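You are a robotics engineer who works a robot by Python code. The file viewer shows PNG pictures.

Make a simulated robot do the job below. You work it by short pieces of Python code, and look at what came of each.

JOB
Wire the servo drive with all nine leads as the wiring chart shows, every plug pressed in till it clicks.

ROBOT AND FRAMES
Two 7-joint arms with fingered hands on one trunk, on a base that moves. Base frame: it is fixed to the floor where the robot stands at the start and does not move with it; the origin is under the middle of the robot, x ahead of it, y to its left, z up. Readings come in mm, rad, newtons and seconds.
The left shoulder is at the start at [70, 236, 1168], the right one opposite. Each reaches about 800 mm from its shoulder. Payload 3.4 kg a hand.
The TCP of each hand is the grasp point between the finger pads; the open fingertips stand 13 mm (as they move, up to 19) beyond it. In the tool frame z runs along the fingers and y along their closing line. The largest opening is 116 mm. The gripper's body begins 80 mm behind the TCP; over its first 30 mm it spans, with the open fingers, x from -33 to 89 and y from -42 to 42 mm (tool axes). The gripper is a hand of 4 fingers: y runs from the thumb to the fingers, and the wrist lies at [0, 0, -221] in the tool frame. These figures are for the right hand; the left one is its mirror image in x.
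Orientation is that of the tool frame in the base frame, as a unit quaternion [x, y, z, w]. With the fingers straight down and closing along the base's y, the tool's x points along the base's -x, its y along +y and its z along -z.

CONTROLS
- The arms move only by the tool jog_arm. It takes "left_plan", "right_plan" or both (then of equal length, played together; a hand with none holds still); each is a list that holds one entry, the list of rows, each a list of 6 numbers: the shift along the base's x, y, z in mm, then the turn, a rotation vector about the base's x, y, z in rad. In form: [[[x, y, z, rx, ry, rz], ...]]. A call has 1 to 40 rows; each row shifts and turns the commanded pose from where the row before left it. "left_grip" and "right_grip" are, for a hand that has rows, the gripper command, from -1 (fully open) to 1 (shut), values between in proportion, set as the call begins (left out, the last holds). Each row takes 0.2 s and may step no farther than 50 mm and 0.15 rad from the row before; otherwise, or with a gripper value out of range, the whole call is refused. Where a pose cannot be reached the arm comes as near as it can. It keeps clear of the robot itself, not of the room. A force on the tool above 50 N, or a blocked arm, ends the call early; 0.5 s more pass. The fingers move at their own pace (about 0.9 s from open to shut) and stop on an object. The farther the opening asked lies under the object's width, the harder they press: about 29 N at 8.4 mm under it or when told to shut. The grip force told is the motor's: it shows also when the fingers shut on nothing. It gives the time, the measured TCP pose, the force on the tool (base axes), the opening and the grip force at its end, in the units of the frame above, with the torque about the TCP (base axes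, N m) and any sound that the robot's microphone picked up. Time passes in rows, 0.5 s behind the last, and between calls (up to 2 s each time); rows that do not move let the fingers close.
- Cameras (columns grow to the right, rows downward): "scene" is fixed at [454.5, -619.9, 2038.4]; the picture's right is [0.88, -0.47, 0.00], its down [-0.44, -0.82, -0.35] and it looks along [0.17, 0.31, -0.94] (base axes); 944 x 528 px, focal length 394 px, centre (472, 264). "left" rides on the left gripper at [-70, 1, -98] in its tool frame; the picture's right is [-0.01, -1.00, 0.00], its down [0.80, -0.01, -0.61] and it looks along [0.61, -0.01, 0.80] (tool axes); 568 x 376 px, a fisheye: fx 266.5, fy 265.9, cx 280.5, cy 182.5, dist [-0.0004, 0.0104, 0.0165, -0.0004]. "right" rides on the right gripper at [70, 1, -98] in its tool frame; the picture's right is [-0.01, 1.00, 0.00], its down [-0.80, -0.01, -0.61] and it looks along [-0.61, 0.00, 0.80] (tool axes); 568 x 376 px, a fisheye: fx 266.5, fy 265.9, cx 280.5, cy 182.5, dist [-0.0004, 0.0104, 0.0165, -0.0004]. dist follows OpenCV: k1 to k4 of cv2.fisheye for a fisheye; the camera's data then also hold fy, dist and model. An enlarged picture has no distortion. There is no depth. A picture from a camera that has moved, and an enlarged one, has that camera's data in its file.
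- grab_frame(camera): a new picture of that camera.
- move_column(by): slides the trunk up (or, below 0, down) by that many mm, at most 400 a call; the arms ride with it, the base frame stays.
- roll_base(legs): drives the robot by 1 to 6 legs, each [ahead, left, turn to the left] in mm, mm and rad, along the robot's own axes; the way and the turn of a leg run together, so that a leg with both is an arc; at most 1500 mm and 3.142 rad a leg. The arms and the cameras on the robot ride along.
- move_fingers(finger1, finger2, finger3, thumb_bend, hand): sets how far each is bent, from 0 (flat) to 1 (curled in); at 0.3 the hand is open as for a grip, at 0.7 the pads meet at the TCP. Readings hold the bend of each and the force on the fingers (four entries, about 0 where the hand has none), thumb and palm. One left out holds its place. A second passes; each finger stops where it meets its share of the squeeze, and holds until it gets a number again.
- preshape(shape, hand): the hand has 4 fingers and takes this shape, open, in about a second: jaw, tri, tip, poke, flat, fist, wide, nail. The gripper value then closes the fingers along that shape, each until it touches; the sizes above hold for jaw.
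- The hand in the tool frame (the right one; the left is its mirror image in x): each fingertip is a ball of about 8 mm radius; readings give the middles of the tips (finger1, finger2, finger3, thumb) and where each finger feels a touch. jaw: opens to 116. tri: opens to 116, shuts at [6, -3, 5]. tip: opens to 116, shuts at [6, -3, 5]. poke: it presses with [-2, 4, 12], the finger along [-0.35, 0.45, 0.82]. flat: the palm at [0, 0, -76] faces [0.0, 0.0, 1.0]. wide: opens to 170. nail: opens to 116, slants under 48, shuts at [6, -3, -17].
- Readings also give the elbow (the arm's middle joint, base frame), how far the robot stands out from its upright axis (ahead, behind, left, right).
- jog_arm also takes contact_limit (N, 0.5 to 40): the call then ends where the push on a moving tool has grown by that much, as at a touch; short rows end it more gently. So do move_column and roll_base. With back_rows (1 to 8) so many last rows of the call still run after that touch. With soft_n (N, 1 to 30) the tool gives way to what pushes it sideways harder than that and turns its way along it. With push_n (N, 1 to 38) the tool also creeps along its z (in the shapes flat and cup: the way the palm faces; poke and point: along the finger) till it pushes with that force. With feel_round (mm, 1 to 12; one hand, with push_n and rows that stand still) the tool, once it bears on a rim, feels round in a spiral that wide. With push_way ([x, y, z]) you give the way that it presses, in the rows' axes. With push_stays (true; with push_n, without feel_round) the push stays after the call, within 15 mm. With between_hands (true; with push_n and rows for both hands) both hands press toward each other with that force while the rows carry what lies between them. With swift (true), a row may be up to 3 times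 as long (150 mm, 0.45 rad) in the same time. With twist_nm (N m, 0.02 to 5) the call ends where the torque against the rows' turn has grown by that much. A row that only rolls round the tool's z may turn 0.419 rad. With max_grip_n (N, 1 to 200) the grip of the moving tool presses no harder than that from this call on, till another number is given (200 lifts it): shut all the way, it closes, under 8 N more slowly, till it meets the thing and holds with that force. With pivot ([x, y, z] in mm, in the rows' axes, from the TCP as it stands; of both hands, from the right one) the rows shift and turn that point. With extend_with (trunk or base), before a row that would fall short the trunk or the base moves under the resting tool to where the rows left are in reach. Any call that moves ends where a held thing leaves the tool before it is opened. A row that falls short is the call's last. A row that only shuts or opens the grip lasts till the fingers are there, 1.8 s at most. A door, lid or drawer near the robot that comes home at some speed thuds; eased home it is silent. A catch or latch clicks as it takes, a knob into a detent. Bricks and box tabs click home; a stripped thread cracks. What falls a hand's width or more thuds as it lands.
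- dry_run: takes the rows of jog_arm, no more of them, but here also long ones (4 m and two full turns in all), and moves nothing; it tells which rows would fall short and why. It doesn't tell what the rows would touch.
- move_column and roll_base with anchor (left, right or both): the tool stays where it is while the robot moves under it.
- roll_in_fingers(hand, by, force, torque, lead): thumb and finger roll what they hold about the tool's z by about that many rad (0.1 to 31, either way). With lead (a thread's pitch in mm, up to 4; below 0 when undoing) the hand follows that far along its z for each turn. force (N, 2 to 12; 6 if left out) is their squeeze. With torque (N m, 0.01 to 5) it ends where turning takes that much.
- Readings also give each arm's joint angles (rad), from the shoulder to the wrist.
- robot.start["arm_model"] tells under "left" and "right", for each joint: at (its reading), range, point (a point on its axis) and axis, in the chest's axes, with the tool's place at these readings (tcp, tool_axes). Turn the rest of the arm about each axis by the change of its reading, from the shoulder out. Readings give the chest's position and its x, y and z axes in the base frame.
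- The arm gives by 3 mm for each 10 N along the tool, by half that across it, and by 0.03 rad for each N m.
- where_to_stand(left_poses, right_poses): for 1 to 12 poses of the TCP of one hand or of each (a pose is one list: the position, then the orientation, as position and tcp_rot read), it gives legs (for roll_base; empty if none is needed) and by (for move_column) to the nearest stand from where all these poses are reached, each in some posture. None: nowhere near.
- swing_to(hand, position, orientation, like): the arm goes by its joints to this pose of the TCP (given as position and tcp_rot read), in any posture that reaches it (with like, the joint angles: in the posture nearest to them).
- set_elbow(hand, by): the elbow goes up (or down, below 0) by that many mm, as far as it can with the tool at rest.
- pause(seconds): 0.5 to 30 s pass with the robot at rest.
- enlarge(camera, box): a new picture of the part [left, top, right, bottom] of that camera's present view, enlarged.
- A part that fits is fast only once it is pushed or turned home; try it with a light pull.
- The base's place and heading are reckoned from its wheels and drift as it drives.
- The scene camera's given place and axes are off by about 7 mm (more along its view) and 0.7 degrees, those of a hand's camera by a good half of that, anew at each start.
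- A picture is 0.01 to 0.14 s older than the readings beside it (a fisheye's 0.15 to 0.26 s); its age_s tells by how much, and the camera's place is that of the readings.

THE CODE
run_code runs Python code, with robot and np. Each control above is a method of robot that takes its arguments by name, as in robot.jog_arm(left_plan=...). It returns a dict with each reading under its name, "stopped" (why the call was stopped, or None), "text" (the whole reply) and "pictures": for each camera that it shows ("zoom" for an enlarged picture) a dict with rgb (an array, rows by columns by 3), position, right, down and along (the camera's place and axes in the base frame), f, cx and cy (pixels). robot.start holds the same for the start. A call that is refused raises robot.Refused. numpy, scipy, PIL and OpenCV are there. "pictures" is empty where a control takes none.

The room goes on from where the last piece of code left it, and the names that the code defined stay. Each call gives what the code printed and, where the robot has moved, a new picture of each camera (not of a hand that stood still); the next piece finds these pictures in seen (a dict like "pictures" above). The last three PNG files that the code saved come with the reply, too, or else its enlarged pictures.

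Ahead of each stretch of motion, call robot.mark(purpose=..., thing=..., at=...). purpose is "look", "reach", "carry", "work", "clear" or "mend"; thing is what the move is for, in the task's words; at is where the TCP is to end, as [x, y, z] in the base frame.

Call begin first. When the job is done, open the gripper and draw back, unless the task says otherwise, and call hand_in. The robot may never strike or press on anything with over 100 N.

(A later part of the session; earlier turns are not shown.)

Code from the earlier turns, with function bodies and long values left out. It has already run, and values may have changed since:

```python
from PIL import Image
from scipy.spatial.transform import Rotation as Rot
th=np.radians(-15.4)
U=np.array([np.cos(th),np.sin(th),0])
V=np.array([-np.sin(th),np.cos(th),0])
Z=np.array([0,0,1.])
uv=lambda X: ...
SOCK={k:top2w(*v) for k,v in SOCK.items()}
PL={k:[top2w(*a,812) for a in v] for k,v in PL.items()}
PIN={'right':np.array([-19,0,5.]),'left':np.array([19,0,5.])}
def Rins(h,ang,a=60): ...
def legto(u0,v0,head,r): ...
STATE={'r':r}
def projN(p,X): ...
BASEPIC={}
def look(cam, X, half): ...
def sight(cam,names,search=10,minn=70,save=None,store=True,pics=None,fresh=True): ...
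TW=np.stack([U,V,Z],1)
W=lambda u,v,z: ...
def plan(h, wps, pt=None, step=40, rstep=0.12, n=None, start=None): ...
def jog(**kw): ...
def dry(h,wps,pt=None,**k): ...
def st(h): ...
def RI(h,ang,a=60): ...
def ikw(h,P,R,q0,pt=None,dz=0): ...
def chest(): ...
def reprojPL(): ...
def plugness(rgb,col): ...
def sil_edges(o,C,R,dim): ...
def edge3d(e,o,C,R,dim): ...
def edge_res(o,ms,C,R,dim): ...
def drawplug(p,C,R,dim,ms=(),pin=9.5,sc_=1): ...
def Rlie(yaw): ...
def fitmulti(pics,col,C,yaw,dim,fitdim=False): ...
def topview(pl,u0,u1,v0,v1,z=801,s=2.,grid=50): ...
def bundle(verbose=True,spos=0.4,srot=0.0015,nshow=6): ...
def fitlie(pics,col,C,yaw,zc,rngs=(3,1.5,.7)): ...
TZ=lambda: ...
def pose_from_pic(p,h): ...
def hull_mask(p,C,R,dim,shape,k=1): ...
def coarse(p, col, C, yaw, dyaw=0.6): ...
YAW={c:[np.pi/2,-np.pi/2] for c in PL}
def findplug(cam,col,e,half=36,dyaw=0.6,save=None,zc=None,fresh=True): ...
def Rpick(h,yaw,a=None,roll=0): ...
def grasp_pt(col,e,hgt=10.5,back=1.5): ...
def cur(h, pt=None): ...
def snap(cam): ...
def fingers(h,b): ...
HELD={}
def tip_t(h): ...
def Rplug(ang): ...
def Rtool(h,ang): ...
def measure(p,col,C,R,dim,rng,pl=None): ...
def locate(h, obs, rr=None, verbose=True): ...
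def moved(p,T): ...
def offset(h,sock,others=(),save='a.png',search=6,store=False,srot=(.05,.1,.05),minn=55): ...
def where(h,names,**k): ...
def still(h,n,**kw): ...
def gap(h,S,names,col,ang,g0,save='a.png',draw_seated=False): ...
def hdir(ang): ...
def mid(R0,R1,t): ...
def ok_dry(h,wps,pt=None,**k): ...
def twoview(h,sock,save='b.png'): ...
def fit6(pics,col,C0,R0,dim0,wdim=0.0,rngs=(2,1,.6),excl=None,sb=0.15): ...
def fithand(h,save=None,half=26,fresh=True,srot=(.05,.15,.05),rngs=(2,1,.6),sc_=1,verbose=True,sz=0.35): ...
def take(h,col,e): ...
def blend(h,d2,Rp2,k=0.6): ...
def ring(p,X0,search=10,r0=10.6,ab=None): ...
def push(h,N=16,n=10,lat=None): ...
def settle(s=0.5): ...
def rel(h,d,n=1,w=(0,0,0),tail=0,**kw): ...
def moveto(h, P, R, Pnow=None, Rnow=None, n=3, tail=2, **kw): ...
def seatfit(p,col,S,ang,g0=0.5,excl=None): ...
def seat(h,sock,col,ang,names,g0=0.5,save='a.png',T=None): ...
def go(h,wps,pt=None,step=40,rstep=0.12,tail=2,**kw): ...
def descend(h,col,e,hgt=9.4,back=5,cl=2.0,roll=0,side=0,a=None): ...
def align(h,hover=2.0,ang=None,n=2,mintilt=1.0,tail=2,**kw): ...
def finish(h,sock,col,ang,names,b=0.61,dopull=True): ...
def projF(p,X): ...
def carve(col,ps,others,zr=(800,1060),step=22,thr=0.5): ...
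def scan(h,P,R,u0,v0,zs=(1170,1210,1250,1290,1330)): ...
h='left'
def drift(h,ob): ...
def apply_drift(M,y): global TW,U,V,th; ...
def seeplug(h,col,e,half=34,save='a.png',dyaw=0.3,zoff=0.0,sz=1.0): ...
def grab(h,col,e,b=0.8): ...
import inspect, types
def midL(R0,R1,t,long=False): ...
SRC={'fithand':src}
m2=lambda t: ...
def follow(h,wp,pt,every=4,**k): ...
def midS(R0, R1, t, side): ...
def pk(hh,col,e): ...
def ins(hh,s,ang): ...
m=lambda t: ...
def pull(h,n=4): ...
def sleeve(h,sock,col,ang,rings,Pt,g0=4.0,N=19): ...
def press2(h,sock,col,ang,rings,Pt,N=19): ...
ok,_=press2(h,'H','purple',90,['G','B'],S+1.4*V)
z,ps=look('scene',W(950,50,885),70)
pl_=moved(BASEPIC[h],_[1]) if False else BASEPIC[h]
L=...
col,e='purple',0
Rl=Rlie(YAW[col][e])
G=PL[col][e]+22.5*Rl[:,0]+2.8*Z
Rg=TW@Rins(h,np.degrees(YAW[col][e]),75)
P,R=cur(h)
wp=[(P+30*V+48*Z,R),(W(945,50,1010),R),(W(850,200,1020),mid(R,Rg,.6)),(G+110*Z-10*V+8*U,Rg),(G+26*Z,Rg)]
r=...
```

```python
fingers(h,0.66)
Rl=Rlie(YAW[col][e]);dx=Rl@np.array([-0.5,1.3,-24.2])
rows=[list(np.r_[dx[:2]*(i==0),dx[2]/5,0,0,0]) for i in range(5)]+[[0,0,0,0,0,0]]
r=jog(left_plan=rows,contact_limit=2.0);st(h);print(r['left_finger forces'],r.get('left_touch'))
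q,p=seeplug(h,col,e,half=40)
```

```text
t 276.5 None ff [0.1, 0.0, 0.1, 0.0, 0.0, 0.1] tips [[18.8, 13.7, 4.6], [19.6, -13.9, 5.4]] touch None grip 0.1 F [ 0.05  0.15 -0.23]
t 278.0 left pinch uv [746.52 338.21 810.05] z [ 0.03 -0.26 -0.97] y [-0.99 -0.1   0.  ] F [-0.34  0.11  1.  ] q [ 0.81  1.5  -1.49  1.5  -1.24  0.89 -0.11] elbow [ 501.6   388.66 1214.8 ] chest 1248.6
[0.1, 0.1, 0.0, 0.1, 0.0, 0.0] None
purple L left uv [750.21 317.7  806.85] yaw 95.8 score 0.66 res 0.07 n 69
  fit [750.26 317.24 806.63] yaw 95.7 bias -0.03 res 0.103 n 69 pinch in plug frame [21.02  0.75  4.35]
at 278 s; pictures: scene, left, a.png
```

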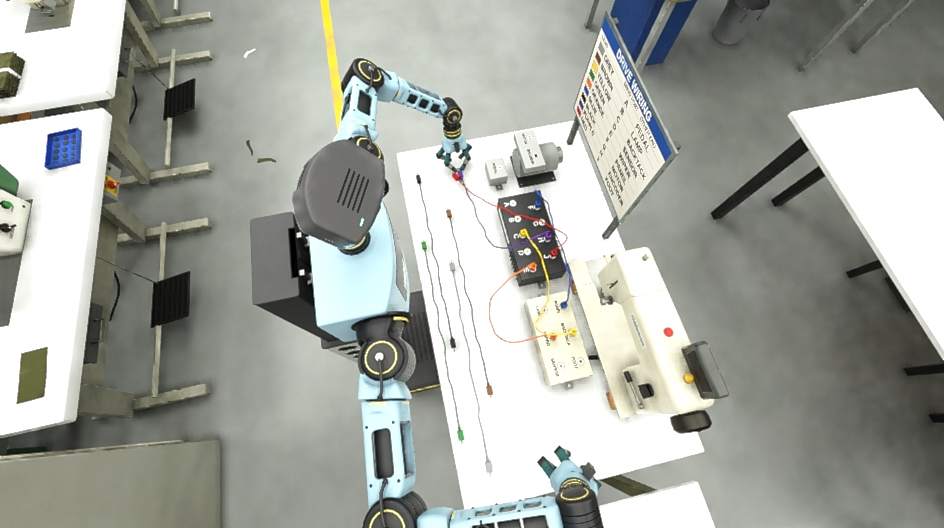

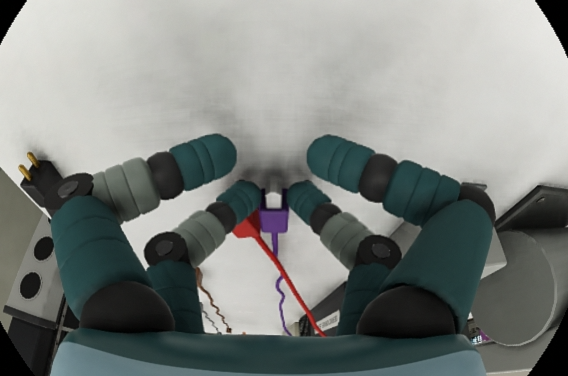

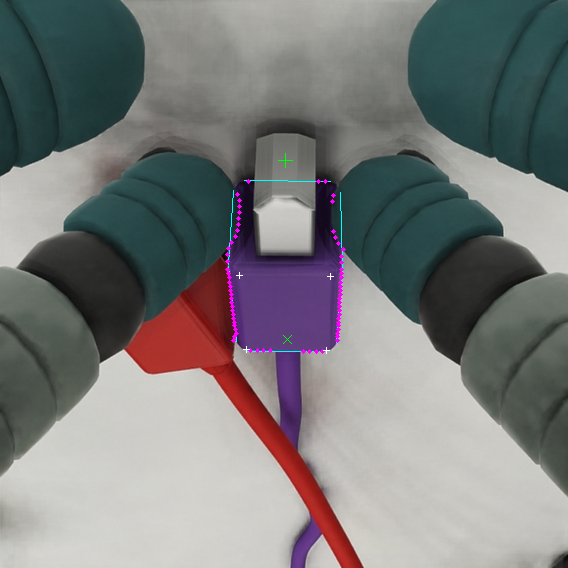

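```python
fingers(h,0.70)
P,R=cur(h);R2=Rot.from_rotvec(np.radians(-8)*Z).as_matrix()@R
r=go(h,[(P+10*V+5*U+0.5*Z,R),(P+55*V+22*U+0.5*Z,R2)],step=16,tail=1);st(h)
fingers(h,0.62)
PL[col][e]=PL[col][e]+55*V+19*U;YAW[col][e]-=np.radians(8)
q,p=seeplug(h,col,e,half=40)
```

```text
t 279.0 None ff [0.0, 6.6, 7.3, 0.0, 0.0, 0.1] tips [[19.3, 10.1, 4.6], [18.2, -9.4, 4.9]] touch [None, [18.7, 5.0, 5.0], [17.7, -4.0, 6.1], None] grip 6.9 F [-0.03 -0.05  0.49]
t 280.9 left pinch uv [769.45 394.18 810.44] z [-0.01 -0.26 -0.97] y [-1.    0.04 -0.  ] F [-0.08 -0.85 -0.3 ] q [ 0.94  1.36 -1.57  1.15 -1.14  1.05 -0.45] elbow [ 535.1   379.63 1197.2 ] chest 1248.2
t 281.8 None ff [0.0, 0.0, 0.0, 0.0, 0.0, 0.1] tips [[18.0, 19.5, 3.7], [18.5, -19.9, 4.8]] touch None grip 0.1 F [ 0.16 -0.31 -0.05]
purple L left uv [769.13 368.44 806.85] yaw 87.8 score 0.70 res 0.20 n 73
  fit [769.2  369.71 807.59] yaw 87.8 bias 0.09 res 0.039 n 73 pinch in plug frame [22.4   0.01  3.94]
at 282 s; pictures: scene, left, a.png
```

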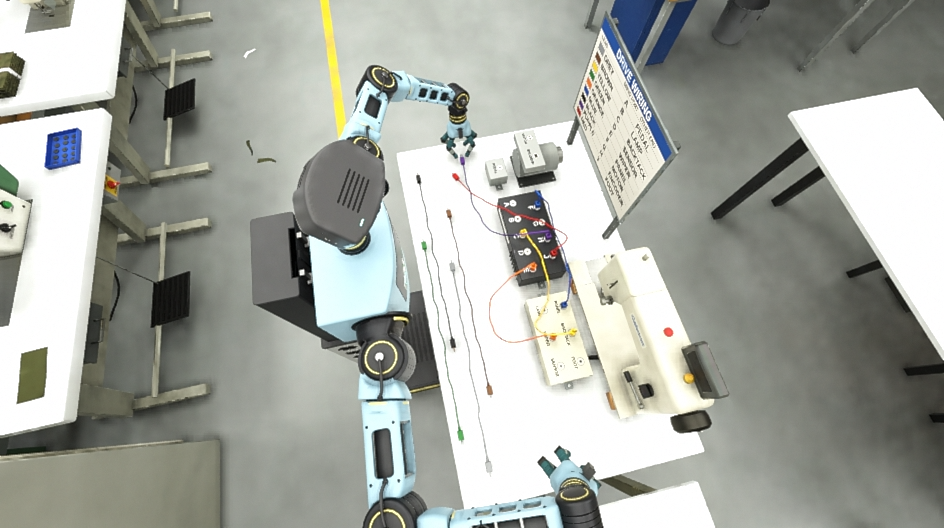

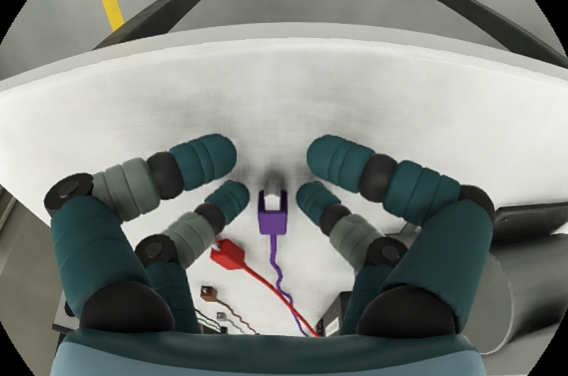

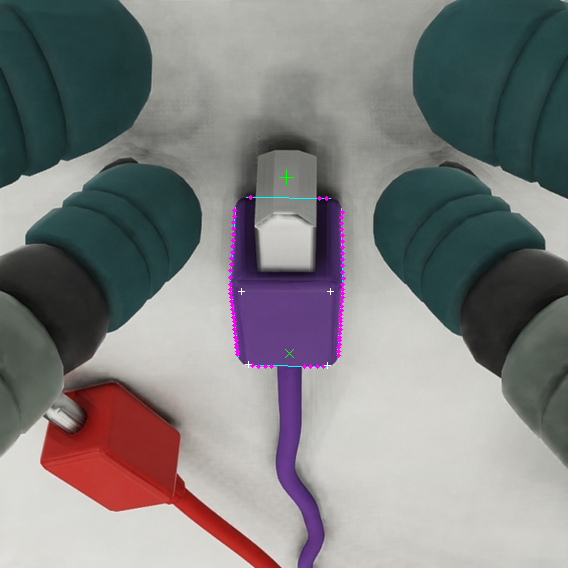

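```python
P,R=cur(h);Rpk=Rpick(h,YAW['purple'][0])
robot.mark(purpose='clear',thing='purple plug',at=list(W(765,400,1050)))
wp=[(P+45*Z+5*V,R),(W(765,400,1050),mid(R,Rpk,0.35))]
if ok_dry(h,wp):
    r=go(h,wp,tail=0);st(h)
    leg=legto(398,92,th,STATE['r']);print(leg,th)
    robot.mark(purpose='reach',thing='red lead, left plug',at=list(grasp_pt('red',0,9,6)))
    r=robot.roll_base(legs=[leg]);STATE['r']=r;print(r['stopped'],r['robot x, y, heading'],uv(np.r_[r['robot x, y, heading'][:2],0]))
    print([l for l in r['text'].split('\n') if not l.startswith(('left_','right_'))])
```

```text
8 rows: every row is in reach
t 284.0 left pinch uv [ 762.69  400.4  1051.97] z [ 0.01  0.2  -0.98] y [-1.    0.04  0.  ] F [ 0.11 -0.39  0.  ] q [ 1.2   1.72 -1.15  1.86 -1.7   1.63  0.1 ] elbow [ 456.99  391.31 1264.9 ] chest 1248.2
[4.507717525658456, 210.77697181513864, 0.00021929519287328114] -0.26878070480712674
None [410.9, -19.1, -0.274] [401.22  90.7    0.  ]
['time: 286.4', 'trunk travel left (down, up): [-755.0, 185.0]', 'robot x, y, heading: [410.9, -19.1, -0.274]', 'stands out: [441.0, 263.0, 607.0, 603.0]', 'chest position: [411.9, -19.0, 1247.1]', 'chest axes: [[0.9644, -0.2643, -0.0013], [0.2643, 0.9644, 0.0007], [0.0011, -0.001, 1.0]]']
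at 286 s; pictures: scene, right, left
```

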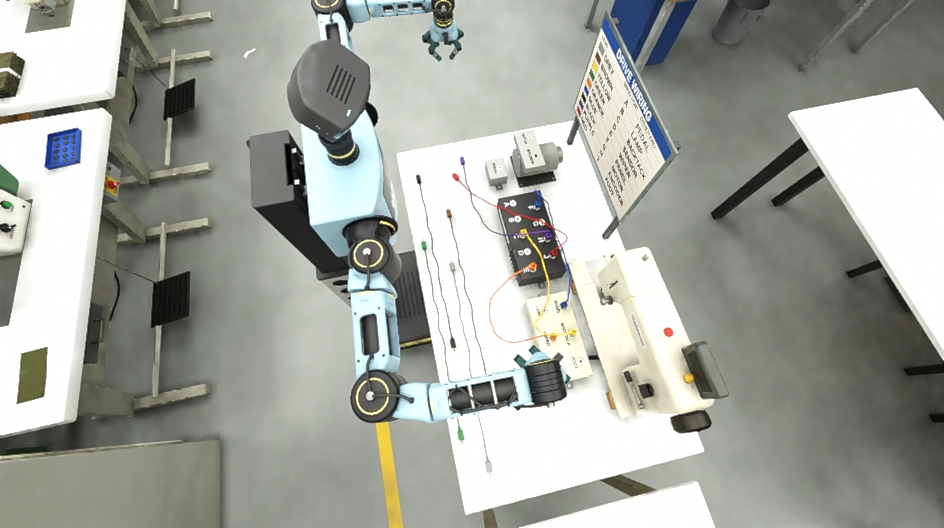

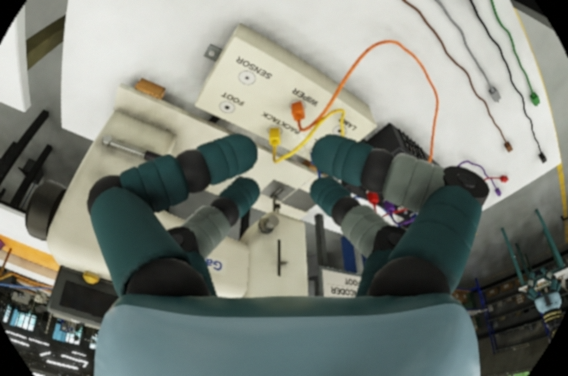

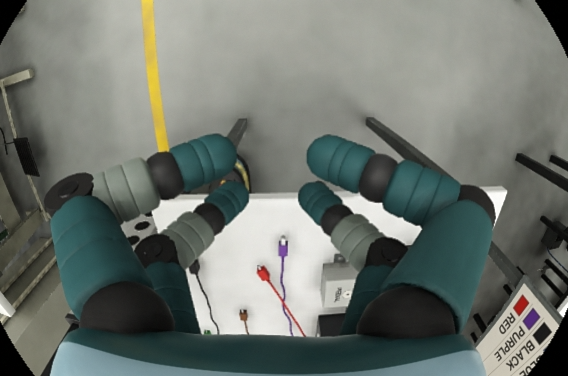

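```python
r=robot.move_column(by=-80);STATE['r']=r;print(r['stopped'],r['chest position'])
h='right';st(h)
obR=sight('right',['SENSOR','FOOT'],12,minn=40,store=False,save='a.png');M,y=drift('right',obR)
obL=sight('left',['PEDAL','A','MOTOR','ENCODER'],12,minn=40,store=False,save='b.png')
if obL:drift('left',obL)
```

```text
None [412.2, -18.4, 1168.0]
t 287.9 right pinch uv [ 808.12 -416.87 1017.44] z [ 0.21  0.15 -0.97] y [-0.57  0.82 -0.  ] F [ 0.75 -0.83 -0.6 ] q [ 1.62  1.76 -1.42  1.71  1.75 -1.56 -2.21] elbow [ 443.99 -418.94 1170.6 ] chest 1168.0
right SENSOR d(uv) [-0.37 -0.5 ] r 10.13 11.15 n 89 sd 0.02
drift [-0.97 -0.73  0.83] turn mrad 0.0 rms 1.2870572046139646e-10
at 288 s; pictures: scene, right, left, a.png, b.png
```

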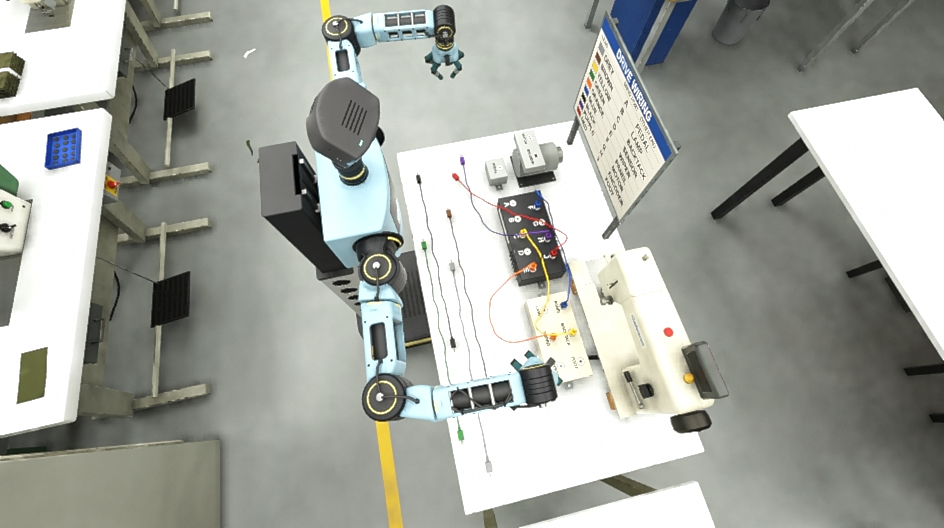

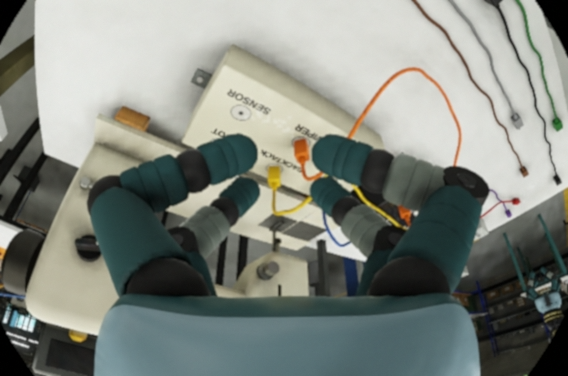

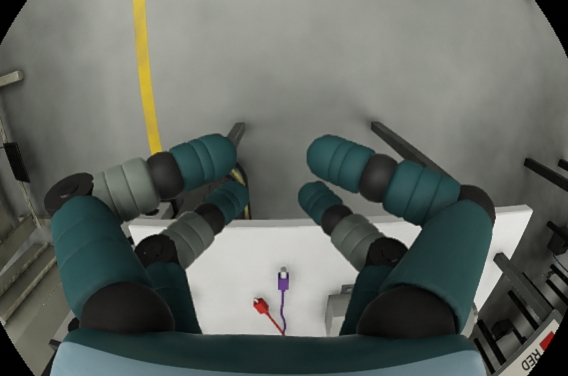

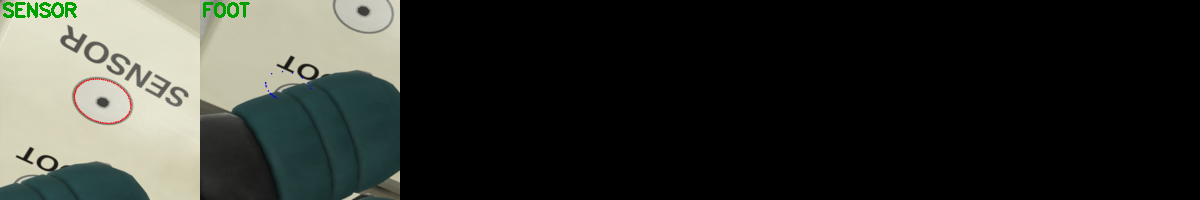

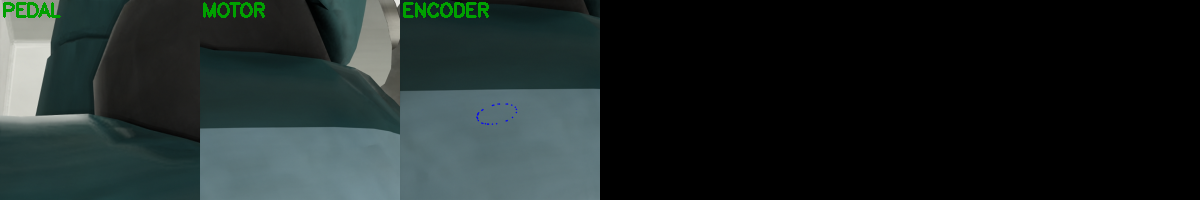

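```python
col,e='red',0
findplug('scene',col,e,half=45);findplug('scene','purple',0,half=45)
G=grasp_pt(col,e,9,7);Rg=Rpick(h,YAW[col][e]);P,R=cur(h)
wp=[(W(810,-200,1040),mid(R,Rg,0.3)),(W(790,100,1000),mid(R,Rg,0.75)),(G+75*Z-30*Rlie(YAW[col][e])[:,0],Rg),(G+26*Z,Rg)]
if ok_dry(h,wp+[(G,Rg)]):
    follow(h,wp,PIN[h])
    robot.mark(purpose='reach',thing='red lead, left plug',at=list(G))
    r=go(h,wp,tail=3);st(h)
    q,p=seeplug(h,col,e,half=40)
```

```text
red L scene uv [732.12 309.65 806.85] yaw 114.7 score 0.86 res 0.07 n 79
purple L scene uv [770.53 371.14 806.85] yaw 86.9 score 0.88 res 0.13 n 79
23 rows: every row is in reach
0 [ 792. -412. 1021.] [ 1.21  1.76 -1.07  1.73  1.81 -1.52 -2.14] True [ 450. -416. 1191.]
4 [ 792. -257. 1043.] [ 1.45  1.45 -1.16  1.91  1.87 -1.79 -1.29] True [ 530. -411. 1173.]
8 [ 791.  -97. 1045.] [ 1.66  1.08 -1.44  1.88  2.11 -1.67 -0.57] True [ 623. -370. 1186.]
12 [ 783.   59. 1026.] [ 1.32  0.69 -1.19  1.78  2.06 -1.51  0.04] True [ 693. -296. 1122.]
16 [766. 202. 973.] [ 1.02  0.33 -1.1   1.65  1.8  -1.3   0.43] True [ 703. -207. 1039.]
20 [737. 302. 867.] [ 0.75  0.07 -1.18  1.39  1.6  -1.04  0.46] True [ 665. -136.  975.]
21 [733. 309. 853.] [ 0.73  0.05 -1.19  1.35  1.6  -1.02  0.42] True [ 661. -129.  972.]
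t 293.6 right pinch uv [733.42 306.27 832.14] z [-0.36  0.79 -0.5 ] y [ 0.91  0.42 -0.  ] F [ 0.28  0.01 -0.18] q [ 1.11  0.11 -1.67  1.37  2.15 -0.68  0.3 ] elbow [ 716.46 -145.88 1043.7 ] chest 1167.3
red L right uv [727.87 310.72 806.85] yaw 114.1 score 0.86 res 0.13 n 78
  fit [728.09 310.27 807.87] yaw 114.2 bias 0.04 res 0.066 n 78 pinch in plug frame [-7.01 -1.44 26.33]
at 294 s; pictures: scene, right, a.png
```

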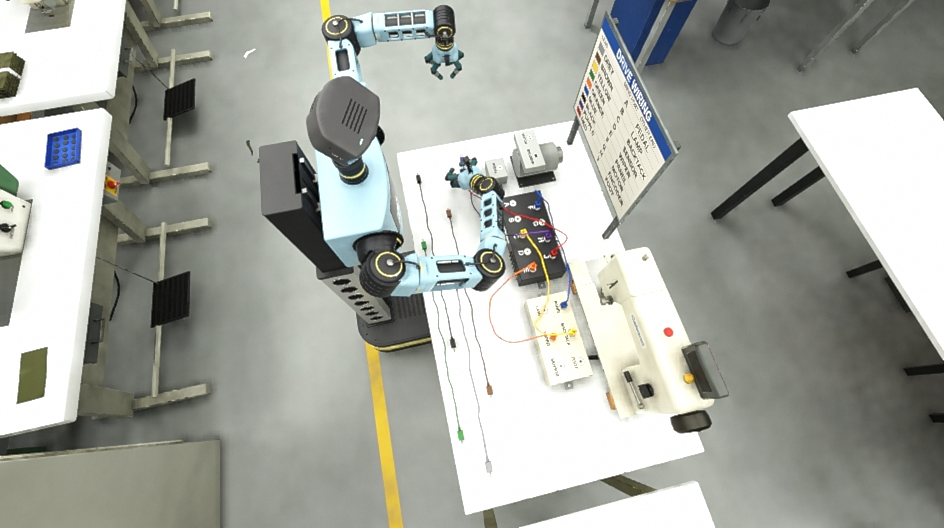

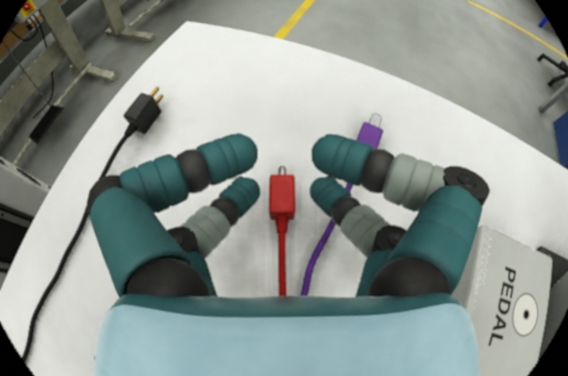

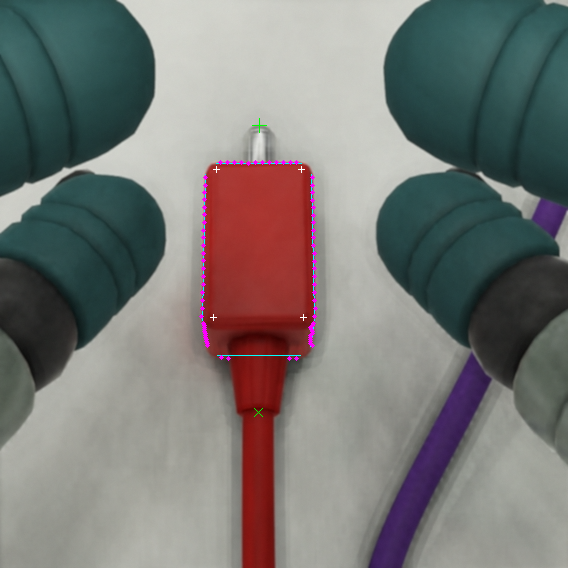

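```python
descend(h,col,e,hgt=9.3,back=6.5)
q,p=seeplug(h,col,e,half=34)
```

```text
!! stopped in row 7 (right hand): the force on the tool changed by as much as was asked; the commanded pose now lies on the row's line, as far along as the tool got ["stopped in row 7 (right hand): the force on the tool changed by as much as was asked; the commanded pose now lies on the row's line, as far along as the tool got"]
t 296.1 right pinch uv [732.13 304.86 808.54] z [-0.36  0.79 -0.5 ] y [ 0.91  0.42 -0.  ] F [-0.51 -0.04  2.4 ] q [ 1.05  0.09 -1.67  1.31  2.14 -0.69  0.24] elbow [ 706.81 -139.82 1028.2 ] chest 1167.3
[0.0, 1.1, 1.5, 0.1, 0.1, 0.1] [None, [-22.7, 23.1, 14.1], [-22.9, -23.4, 13.5], None]
red L right uv [729.2  310.33 806.85] yaw 114.5 score 0.88 res 0.08 n 77
  fit [729.23 310.24 807.01] yaw 114.5 bias 0.00 res 0.064 n 77 pinch in plug frame [-7.67  1.18  0.32]
at 296 s; pictures: scene, right, a.png
```

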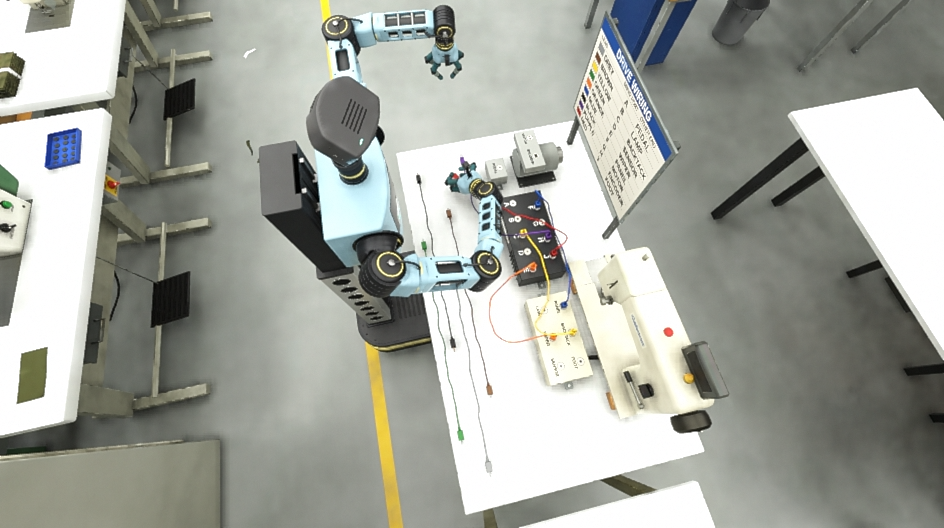

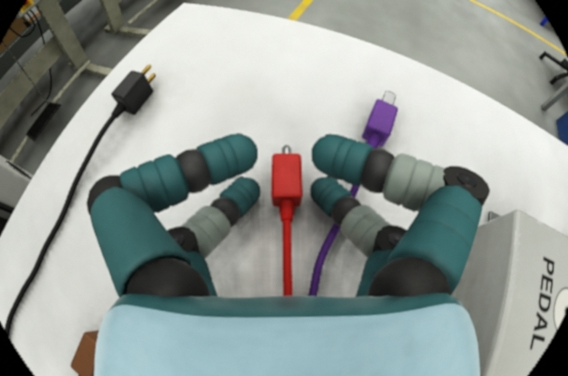

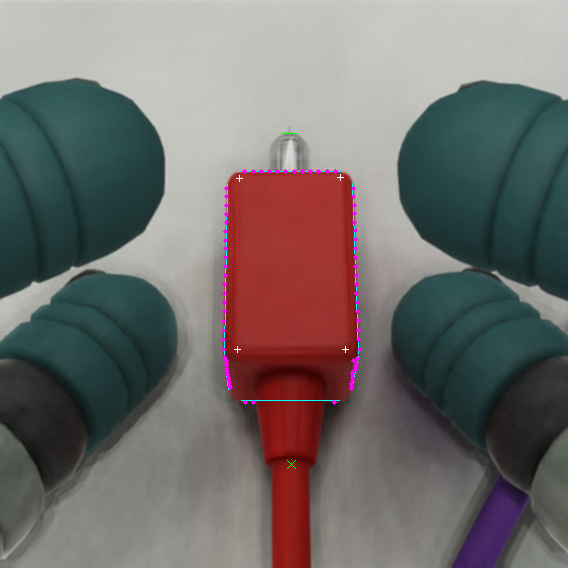

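```python
Rl=Rlie(YAW[col][e]);r=rel(h,Rl@np.array([1.8,-1.1,1.8]),1,tail=1);print(r['right_finger forces'])
grab(h,col,e)
S=SOCK['FOOT'];tp=tip_t(h);P,R=cur(h,tp)
for ANG in (200,215,180):
    Rt=Rtool(h,ANG);Rv=Rtool(h,150)
    wp=[(P+30*Z-8*Rl[:,0],R),(W(770,230,930),mid(R,Rv,0.3)),(W(850,60,1040),mid(R,Rv,0.7)),(W(900,-170,1050),Rv),(W(935,-370,1010),mid(Rv,Rt,0.7)),(S+70*Z,Rt),(S+30*Z,Rt),(S+7*Z,Rt)]
    if ok_dry(h,wp,tp,step=38,rstep=0.13):break
print(ANG)
snap('scene');z,p2=look('scene',W(920,-330,880),150);Image.fromarray(p2['rgb']).save('c.png')
```

```text
!! stopped in row 2 (right hand): the held thing left the tool; the commanded pose is now the measured one ['stopped in row 2 (right hand): the held thing left the tool; the commanded pose is now the measured one']
[0.0, 0.0, 0.0, 0.0, 0.1, 0.0]
t 297.9 None ff [0.1, 8.8, 8.9, 0.1, 0.0, 0.0] tips [[-18.5, 13.9, 1.9], [-18.5, -13.7, 3.2]] touch [None, [-19.4, 7.9, 2.5], [-19.0, -7.7, 2.4], None] grip 8.5 F [-0.07  0.15 -0.23]
red L right uv [729.95 309.8  806.85] yaw 114.1 score 0.85 res 0.15 n 74
  fit [730.35 308.86 808.85] yaw 114.1 bias 0.04 res 0.036 n 74 pinch in plug frame [-5.13  0.59 -0.13]
in hand red shift [-0.14  0.05  0.32] turn deg [-0.13  0.61 -0.37] bias 0.05 res 0.028 n 40 | pinch in plug [-7.3   0.42  0.45] a 60.5
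28 rows: every row is in reach
200
at 298 s; pictures: scene, b.png, c.png
```

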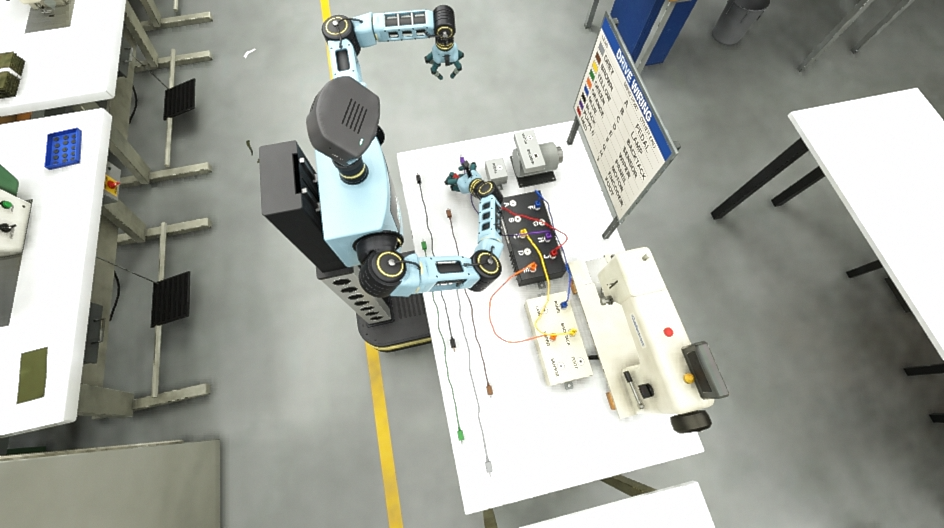

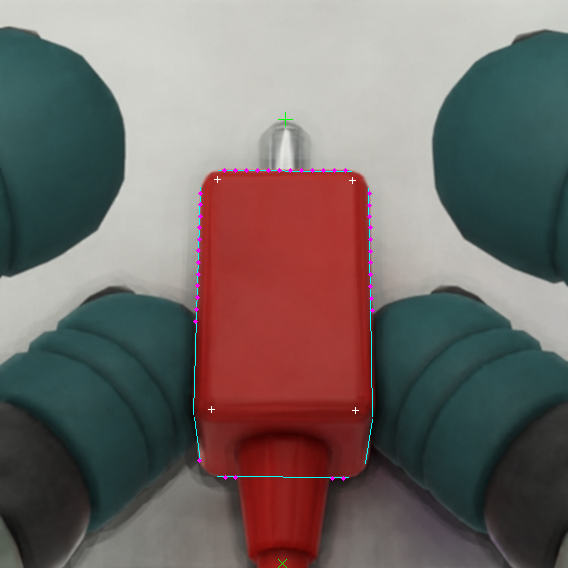

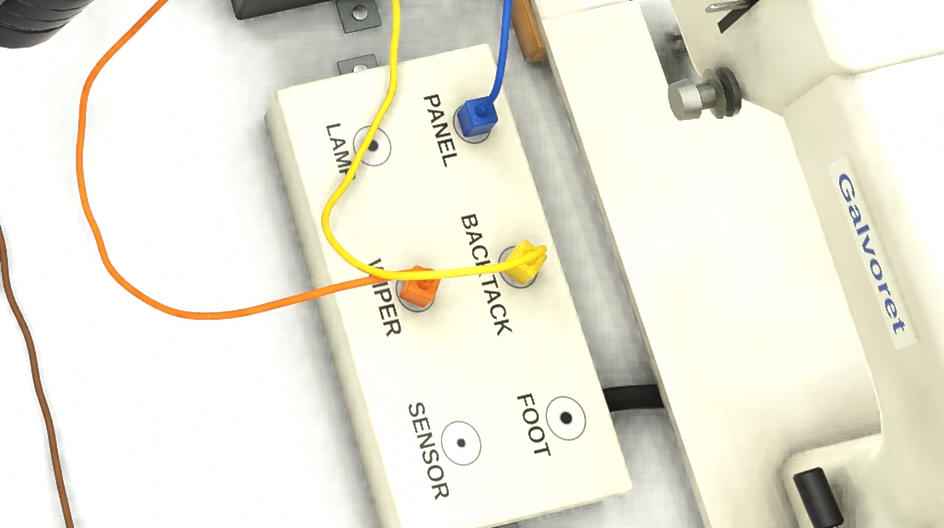

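```python
ANG=200;Rt=Rtool(h,ANG);R00=R.copy();m=lambda t:mid(R00,Rt,t)
wpA=[(P+35*Z-5*Rl[:,0],R),(W(770,270,970),m(0.08)),(W(870,190,1130),m(0.22)),(W(970,40,1230),m(0.42)),(W(980,-130,1230),m(0.62))]
wpB=[(W(950,-310,1130),m(0.85)),(S+90*Z+12*V-6*U,Rt),(S+30*Z,Rt),(S+7*Z,Rt)]
if ok_dry(h,wpA+wpB,tp,step=42,rstep=0.13):
    follow(h,wpA+wpB,tp,step=42,rstep=0.13)
    robot.mark(purpose='carry',thing='red plug to FOOT',at=list(S+35*Z))
    r=go(h,wpA,tp,step=42,rstep=0.13,tail=0);st(h)
    snap('scene');z,p2=look('scene',W(950,-50,1000),300);Image.fromarray(p2['rgb']).save('c.png')
```

```text
32 rows: right hand would fall short: row 13, 14, 15 (row 13: the arm is stretched; short by 34.0 mm and 0.07 rad; another posture of the arm reaches the last pose; with extend_with the robot looks for a place from which the rows are in reach)
at 298 s; pictures: scene
```

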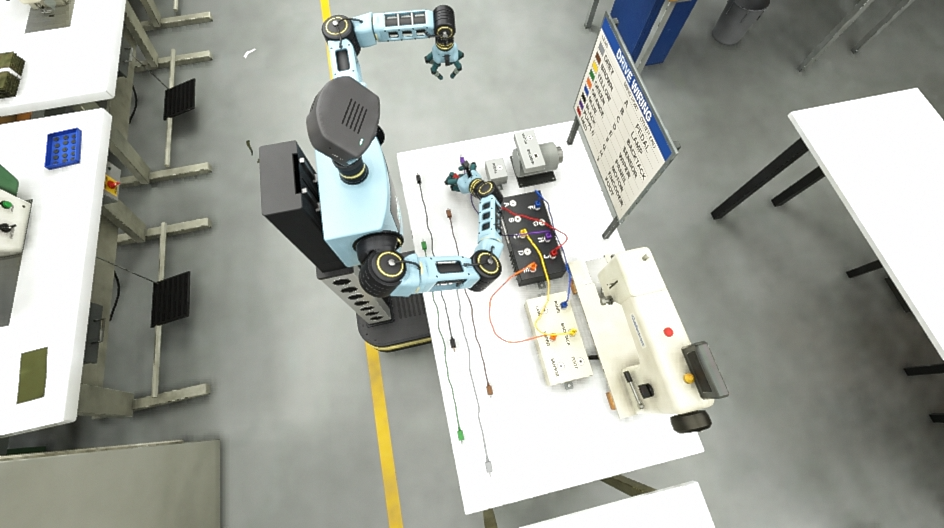

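```python
wpA=[(P+35*Z-5*Rl[:,0],R),(W(765,270,970),m(0.15)),(W(850,190,1120),m(0.45)),(W(950,40,1200),m(0.8)),(W(985,-120,1210),m(0.92))]
wpB=[(W(950,-310,1120),m(0.97)),(S+90*Z+12*V-6*U,Rt),(S+30*Z,Rt),(S+7*Z,Rt)]
if ok_dry(h,wpA+wpB,tp,step=42,rstep=0.13):
    follow(h,wpA+wpB,tp,step=42,rstep=0.13)
    robot.mark(purpose='carry',thing='red plug to FOOT',at=list(S+35*Z))
    r=go(h,wpA,tp,step=42,rstep=0.13,tail=0);st(h)
    snap('scene');z,p2=look('scene',W(950,-50,1000),300);Image.fromarray(p2['rgb']).save('c.png')
```

```text
32 rows: every row is in reach
0 [730. 307. 844.] [ 0.73  0.06 -1.2   1.35  1.62 -1.01  0.41] True [ 659. -131.  970.]
4 [770. 255. 989.] [ 1.14  0.18 -1.17  1.54  1.76 -1.26  0.52] True [ 723. -161. 1064.]
8 [ 835.  195. 1126.] [ 1.7   0.15 -1.26  1.26  2.   -1.57  0.14] True [ 740. -152. 1212.]
12 [ 905.  106. 1204.] [ 2.02  0.19 -1.43  1.04  1.99 -1.73 -0.44] True [ 715. -162. 1290.]
16 [ 956.  -27. 1231.] [ 2.11  0.49 -1.51  1.2   1.85 -1.69 -0.92] True [ 688. -242. 1300.]
20 [ 961. -193. 1220.] [ 2.07  0.9  -1.49  1.35  1.74 -1.67 -1.32] True [ 637. -335. 1263.]
24 [ 932. -330. 1129.] [ 1.74  1.31 -1.28  1.52  1.65 -1.54 -1.65] True [ 563. -397. 1193.]
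28 [ 927. -411.  978.] [ 1.01  1.47 -0.95  1.47  1.69 -1.14 -1.97] True [ 521. -409. 1156.]
31 [ 933. -425.  888.] [ 0.52  1.32 -0.56  1.34  1.6  -1.03 -2.09] True [ 531. -401. 1110.]
t 302.6 right pinch uv [ 989.16 -120.98 1237.16] z [ 0.37  0.16 -0.92] y [-0.25  0.97  0.07] F [ 0.53  1.08 -0.2 ] q [ 2.06  0.72 -1.44  1.3   1.73 -1.69 -1.17] elbow [ 665.52 -302.11 1278.7 ] chest 1168.4
at 303 s; pictures: scene, right, c.png
```

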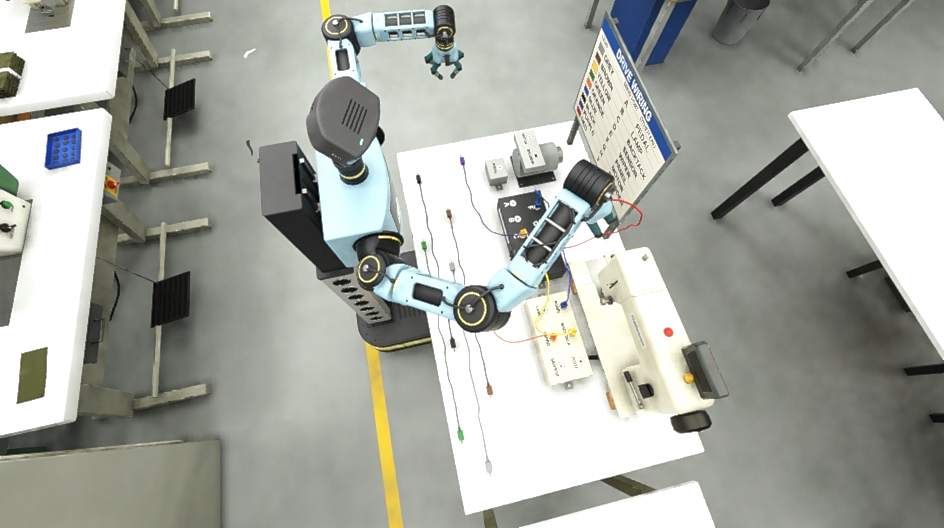

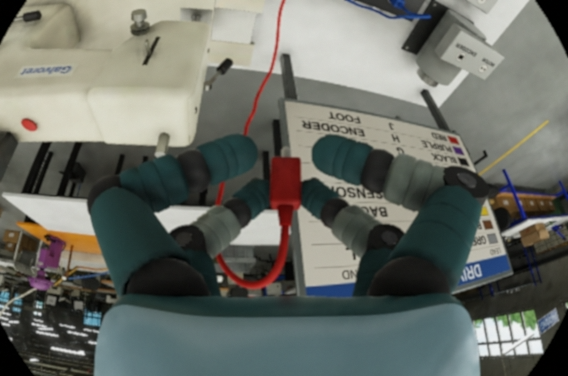

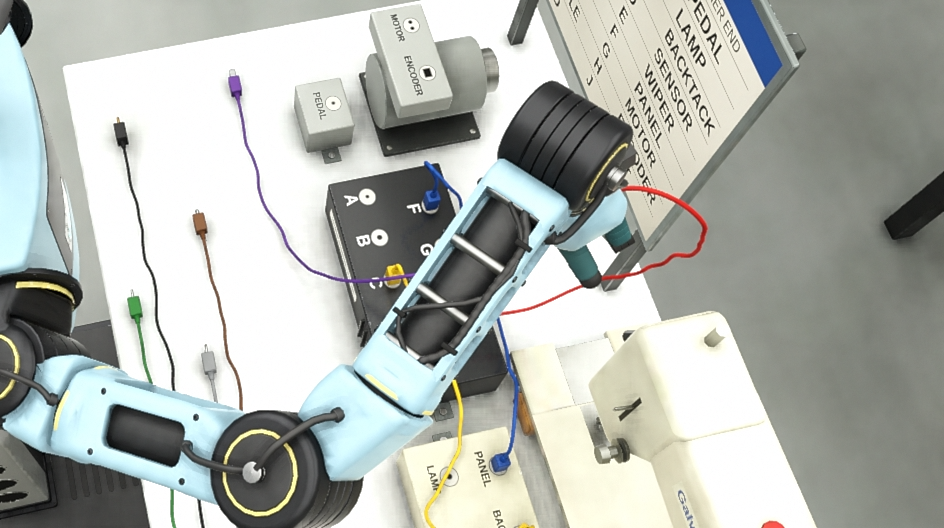

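```python
wpB=[(W(905,-240,1160),m(0.96)),(W(895,-380,1060),Rt),(S+75*Z-18*U,Rt),(S+30*Z,Rt),(S+8*Z,Rt)]
if ok_dry(h,wpB,tp,step=38,rstep=0.13):
    r=go(h,wpB,tp,step=38,rstep=0.13,tail=3);st(h)
    d=offset(h,'FOOT',['SENSOR'],minn=45)
    snap('scene');z,p2=look('scene',W(950,-270,920),260);Image.fromarray(p2['rgb']).save('c.png')
```

```text
16 rows: every row is in reach
t 307.4 right pinch uv [ 948.27 -419.39  893.97] z [ 0.47  0.15 -0.87] y [-0.33  0.94 -0.02] F [-0.15  0.05 -0.38] q [ 1.44  1.44 -1.71  1.38  1.85 -0.84 -2.1 ] elbow [ 535.93 -410.42 1159.5 ] chest 1170.8
right FOOT d(uv) [-1.74  1.11] r 10.16 11.17 n 74 sd 0.03
right SENSOR d(uv) [-1.93  0.92] r 10.11 11.12 n 86 sd 0.03
locate: pose off by [ 2.1  -0.92 -0.21] [-0.02  0.66 -1.52] sd [0.16 0.09 0.15] ring r [np.float64(10.622), np.float64(10.581)] res [0.04, 0.03]
in hand red shift [ 2.12 -0.06  0.04] turn deg [-3.19 27.57  0.53] bias 0.40 res 0.163 n 51 | pinch in plug [-9.15  0.53 -0.56] a 87.7
OFFSET tip-FOOT uv [12.23  2.41  7.99] tilt deg [24.92  8.98] plug z dir -156.7
at 307 s; pictures: scene, right, a.png, c.png
```

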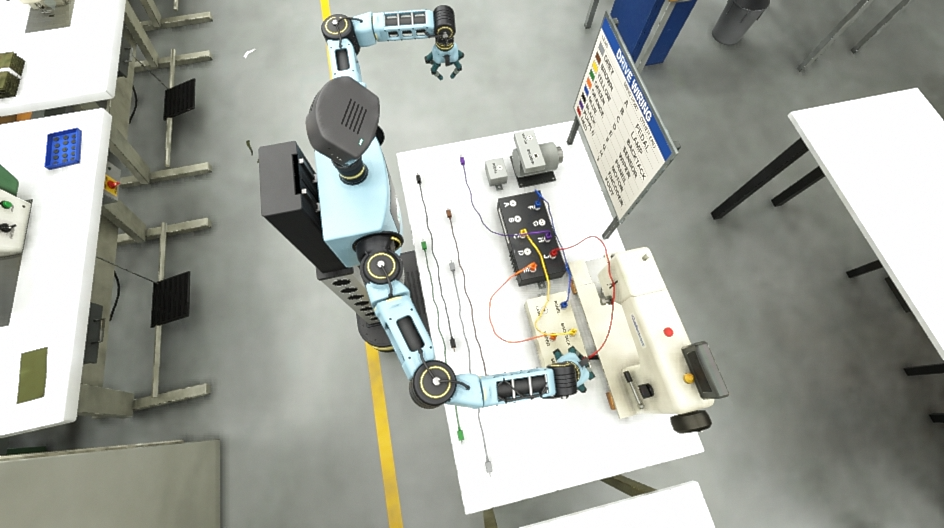

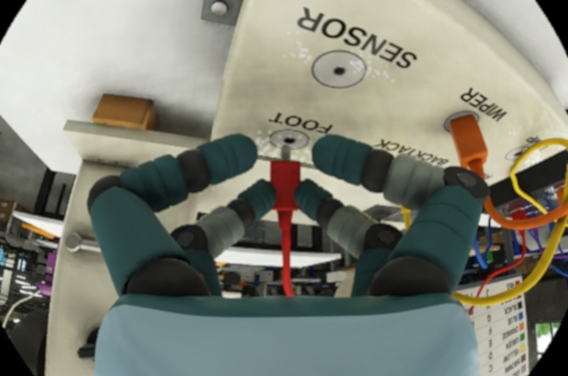

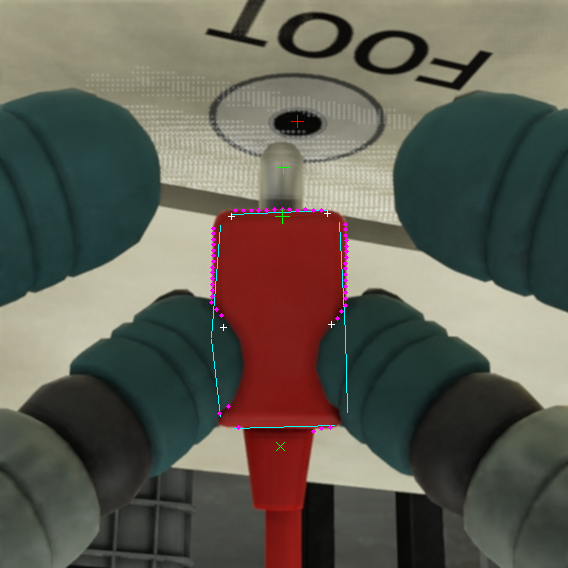

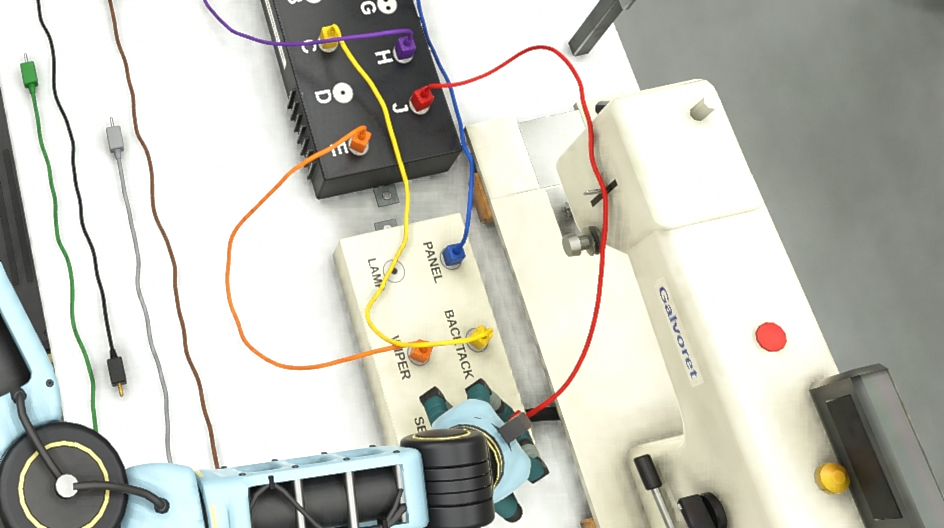

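```python
r=STATE['r'];print(r['right_fingertips'],r['right_finger forces'],r.get('right_touch'),r['right_grip_force'])
X,R=pose_from_pic(BASEPIC[h],h);H=HELD[h]
z,p=look(h,X+R@np.array([-19,0,8]),30);Image.fromarray(p['rgb']).save('a.png')
z,p2=look('scene',S+40*Z,60);Image.fromarray(p2['rgb']).save('b.png')
z,p3=look('scene',W(1040,-220,1000),90);Image.fromarray(p3['rgb']).save('c.png')
```

```text
[[19.0, 18.0, -19.1], [-18.9, 10.1, 1.9], [-18.5, -10.2, 2.6], [19.2, -18.8, -17.6]] [0.0, 7.1, 7.1, 0.0, 0.0, 0.0] [None, [-18.9, 8.0, 2.3], [-19.3, -8.1, 2.5], None] 6.9
at 307 s; pictures: a.png, b.png, c.png
```

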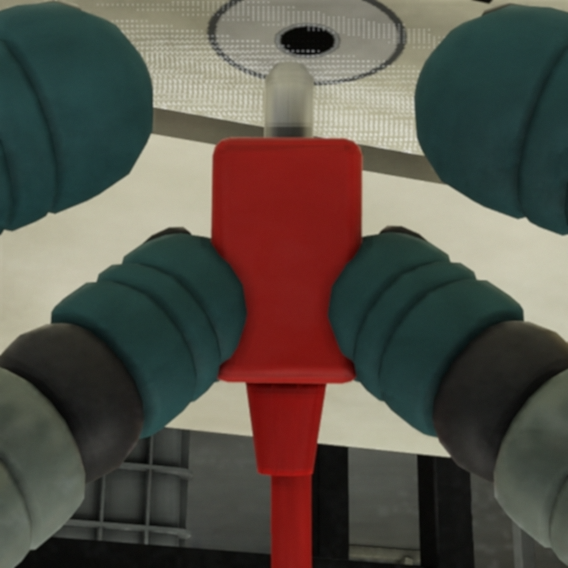

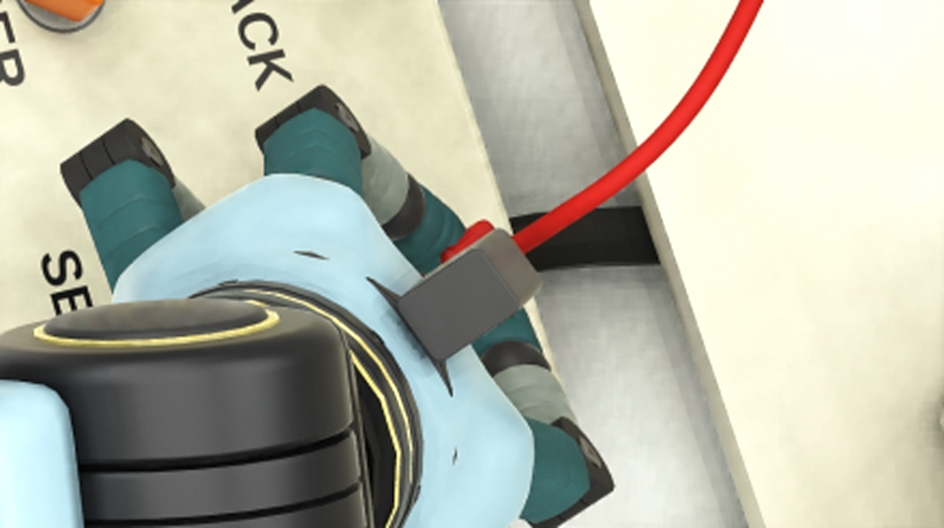

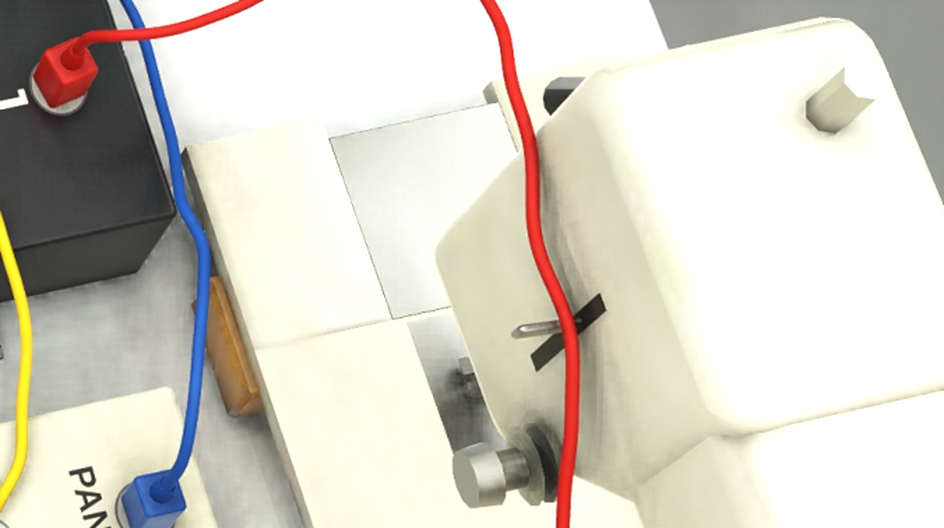

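```python
src=SRC['fithand'].replace("tp=[projN(p,X+R@(H['pin']+[0,s*14,0])) for s in(-1,1)];rr=8.8","ty=np.array(STATE['r'][h+'_fingertips'])[1:3,1];ty=abs(ty[0]-ty[1])/2;tp=[projN(p,X+R@(H['pin']+[0,s*ty,0])) for s in(-1,1)];rr=9.6");SRC['fithand']=src;exec(src)
def setheld(h,a,pip):
    H=HELD[h];Rt_=TW@Rins(h,0,a);H['R']=Rt_.T@Rplug(0);H['pip']=np.array(pip,float);H['C']=H['pin']-H['R']@H['pip']
ims=[]
for a in (36,44):
    setheld(h,a,(-6.5,0.3,1.5))
    for k in range(2):im=fithand(h,fresh=False,half=34,srot=(.05,.3,.05),rngs=(2.5,1.5,1,.6),sz=0.8)
    ims.append(im)
Image.fromarray(np.hstack(ims)).save('a.png')
```

```text
in hand red shift [-0.69  0.04  0.01] turn deg [-0.29  4.27 -0.33] bias 0.00 res 0.021 n 26 | pinch in plug [-5.81  0.26  1.54] a 40.3
in hand red shift [-0.77  0.03  0.02] turn deg [-0.25  1.12 -0.13] bias 0.01 res 0.019 n 26 | pinch in plug [-5.73  0.27  1.49] a 41.4
in hand red shift [-0.77  0.05  0.01] turn deg [-0.47 -2.1  -0.4 ] bias 0.01 res 0.020 n 26 | pinch in plug [-5.73  0.25  1.46] a 41.9
in hand red shift [-0.8   0.01  0.03] turn deg [-0.27  0.18 -0.06] bias 0.02 res 0.022 n 26 | pinch in plug [-5.7   0.29  1.47] a 42.1
at 307 s; pictures: a.png
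```

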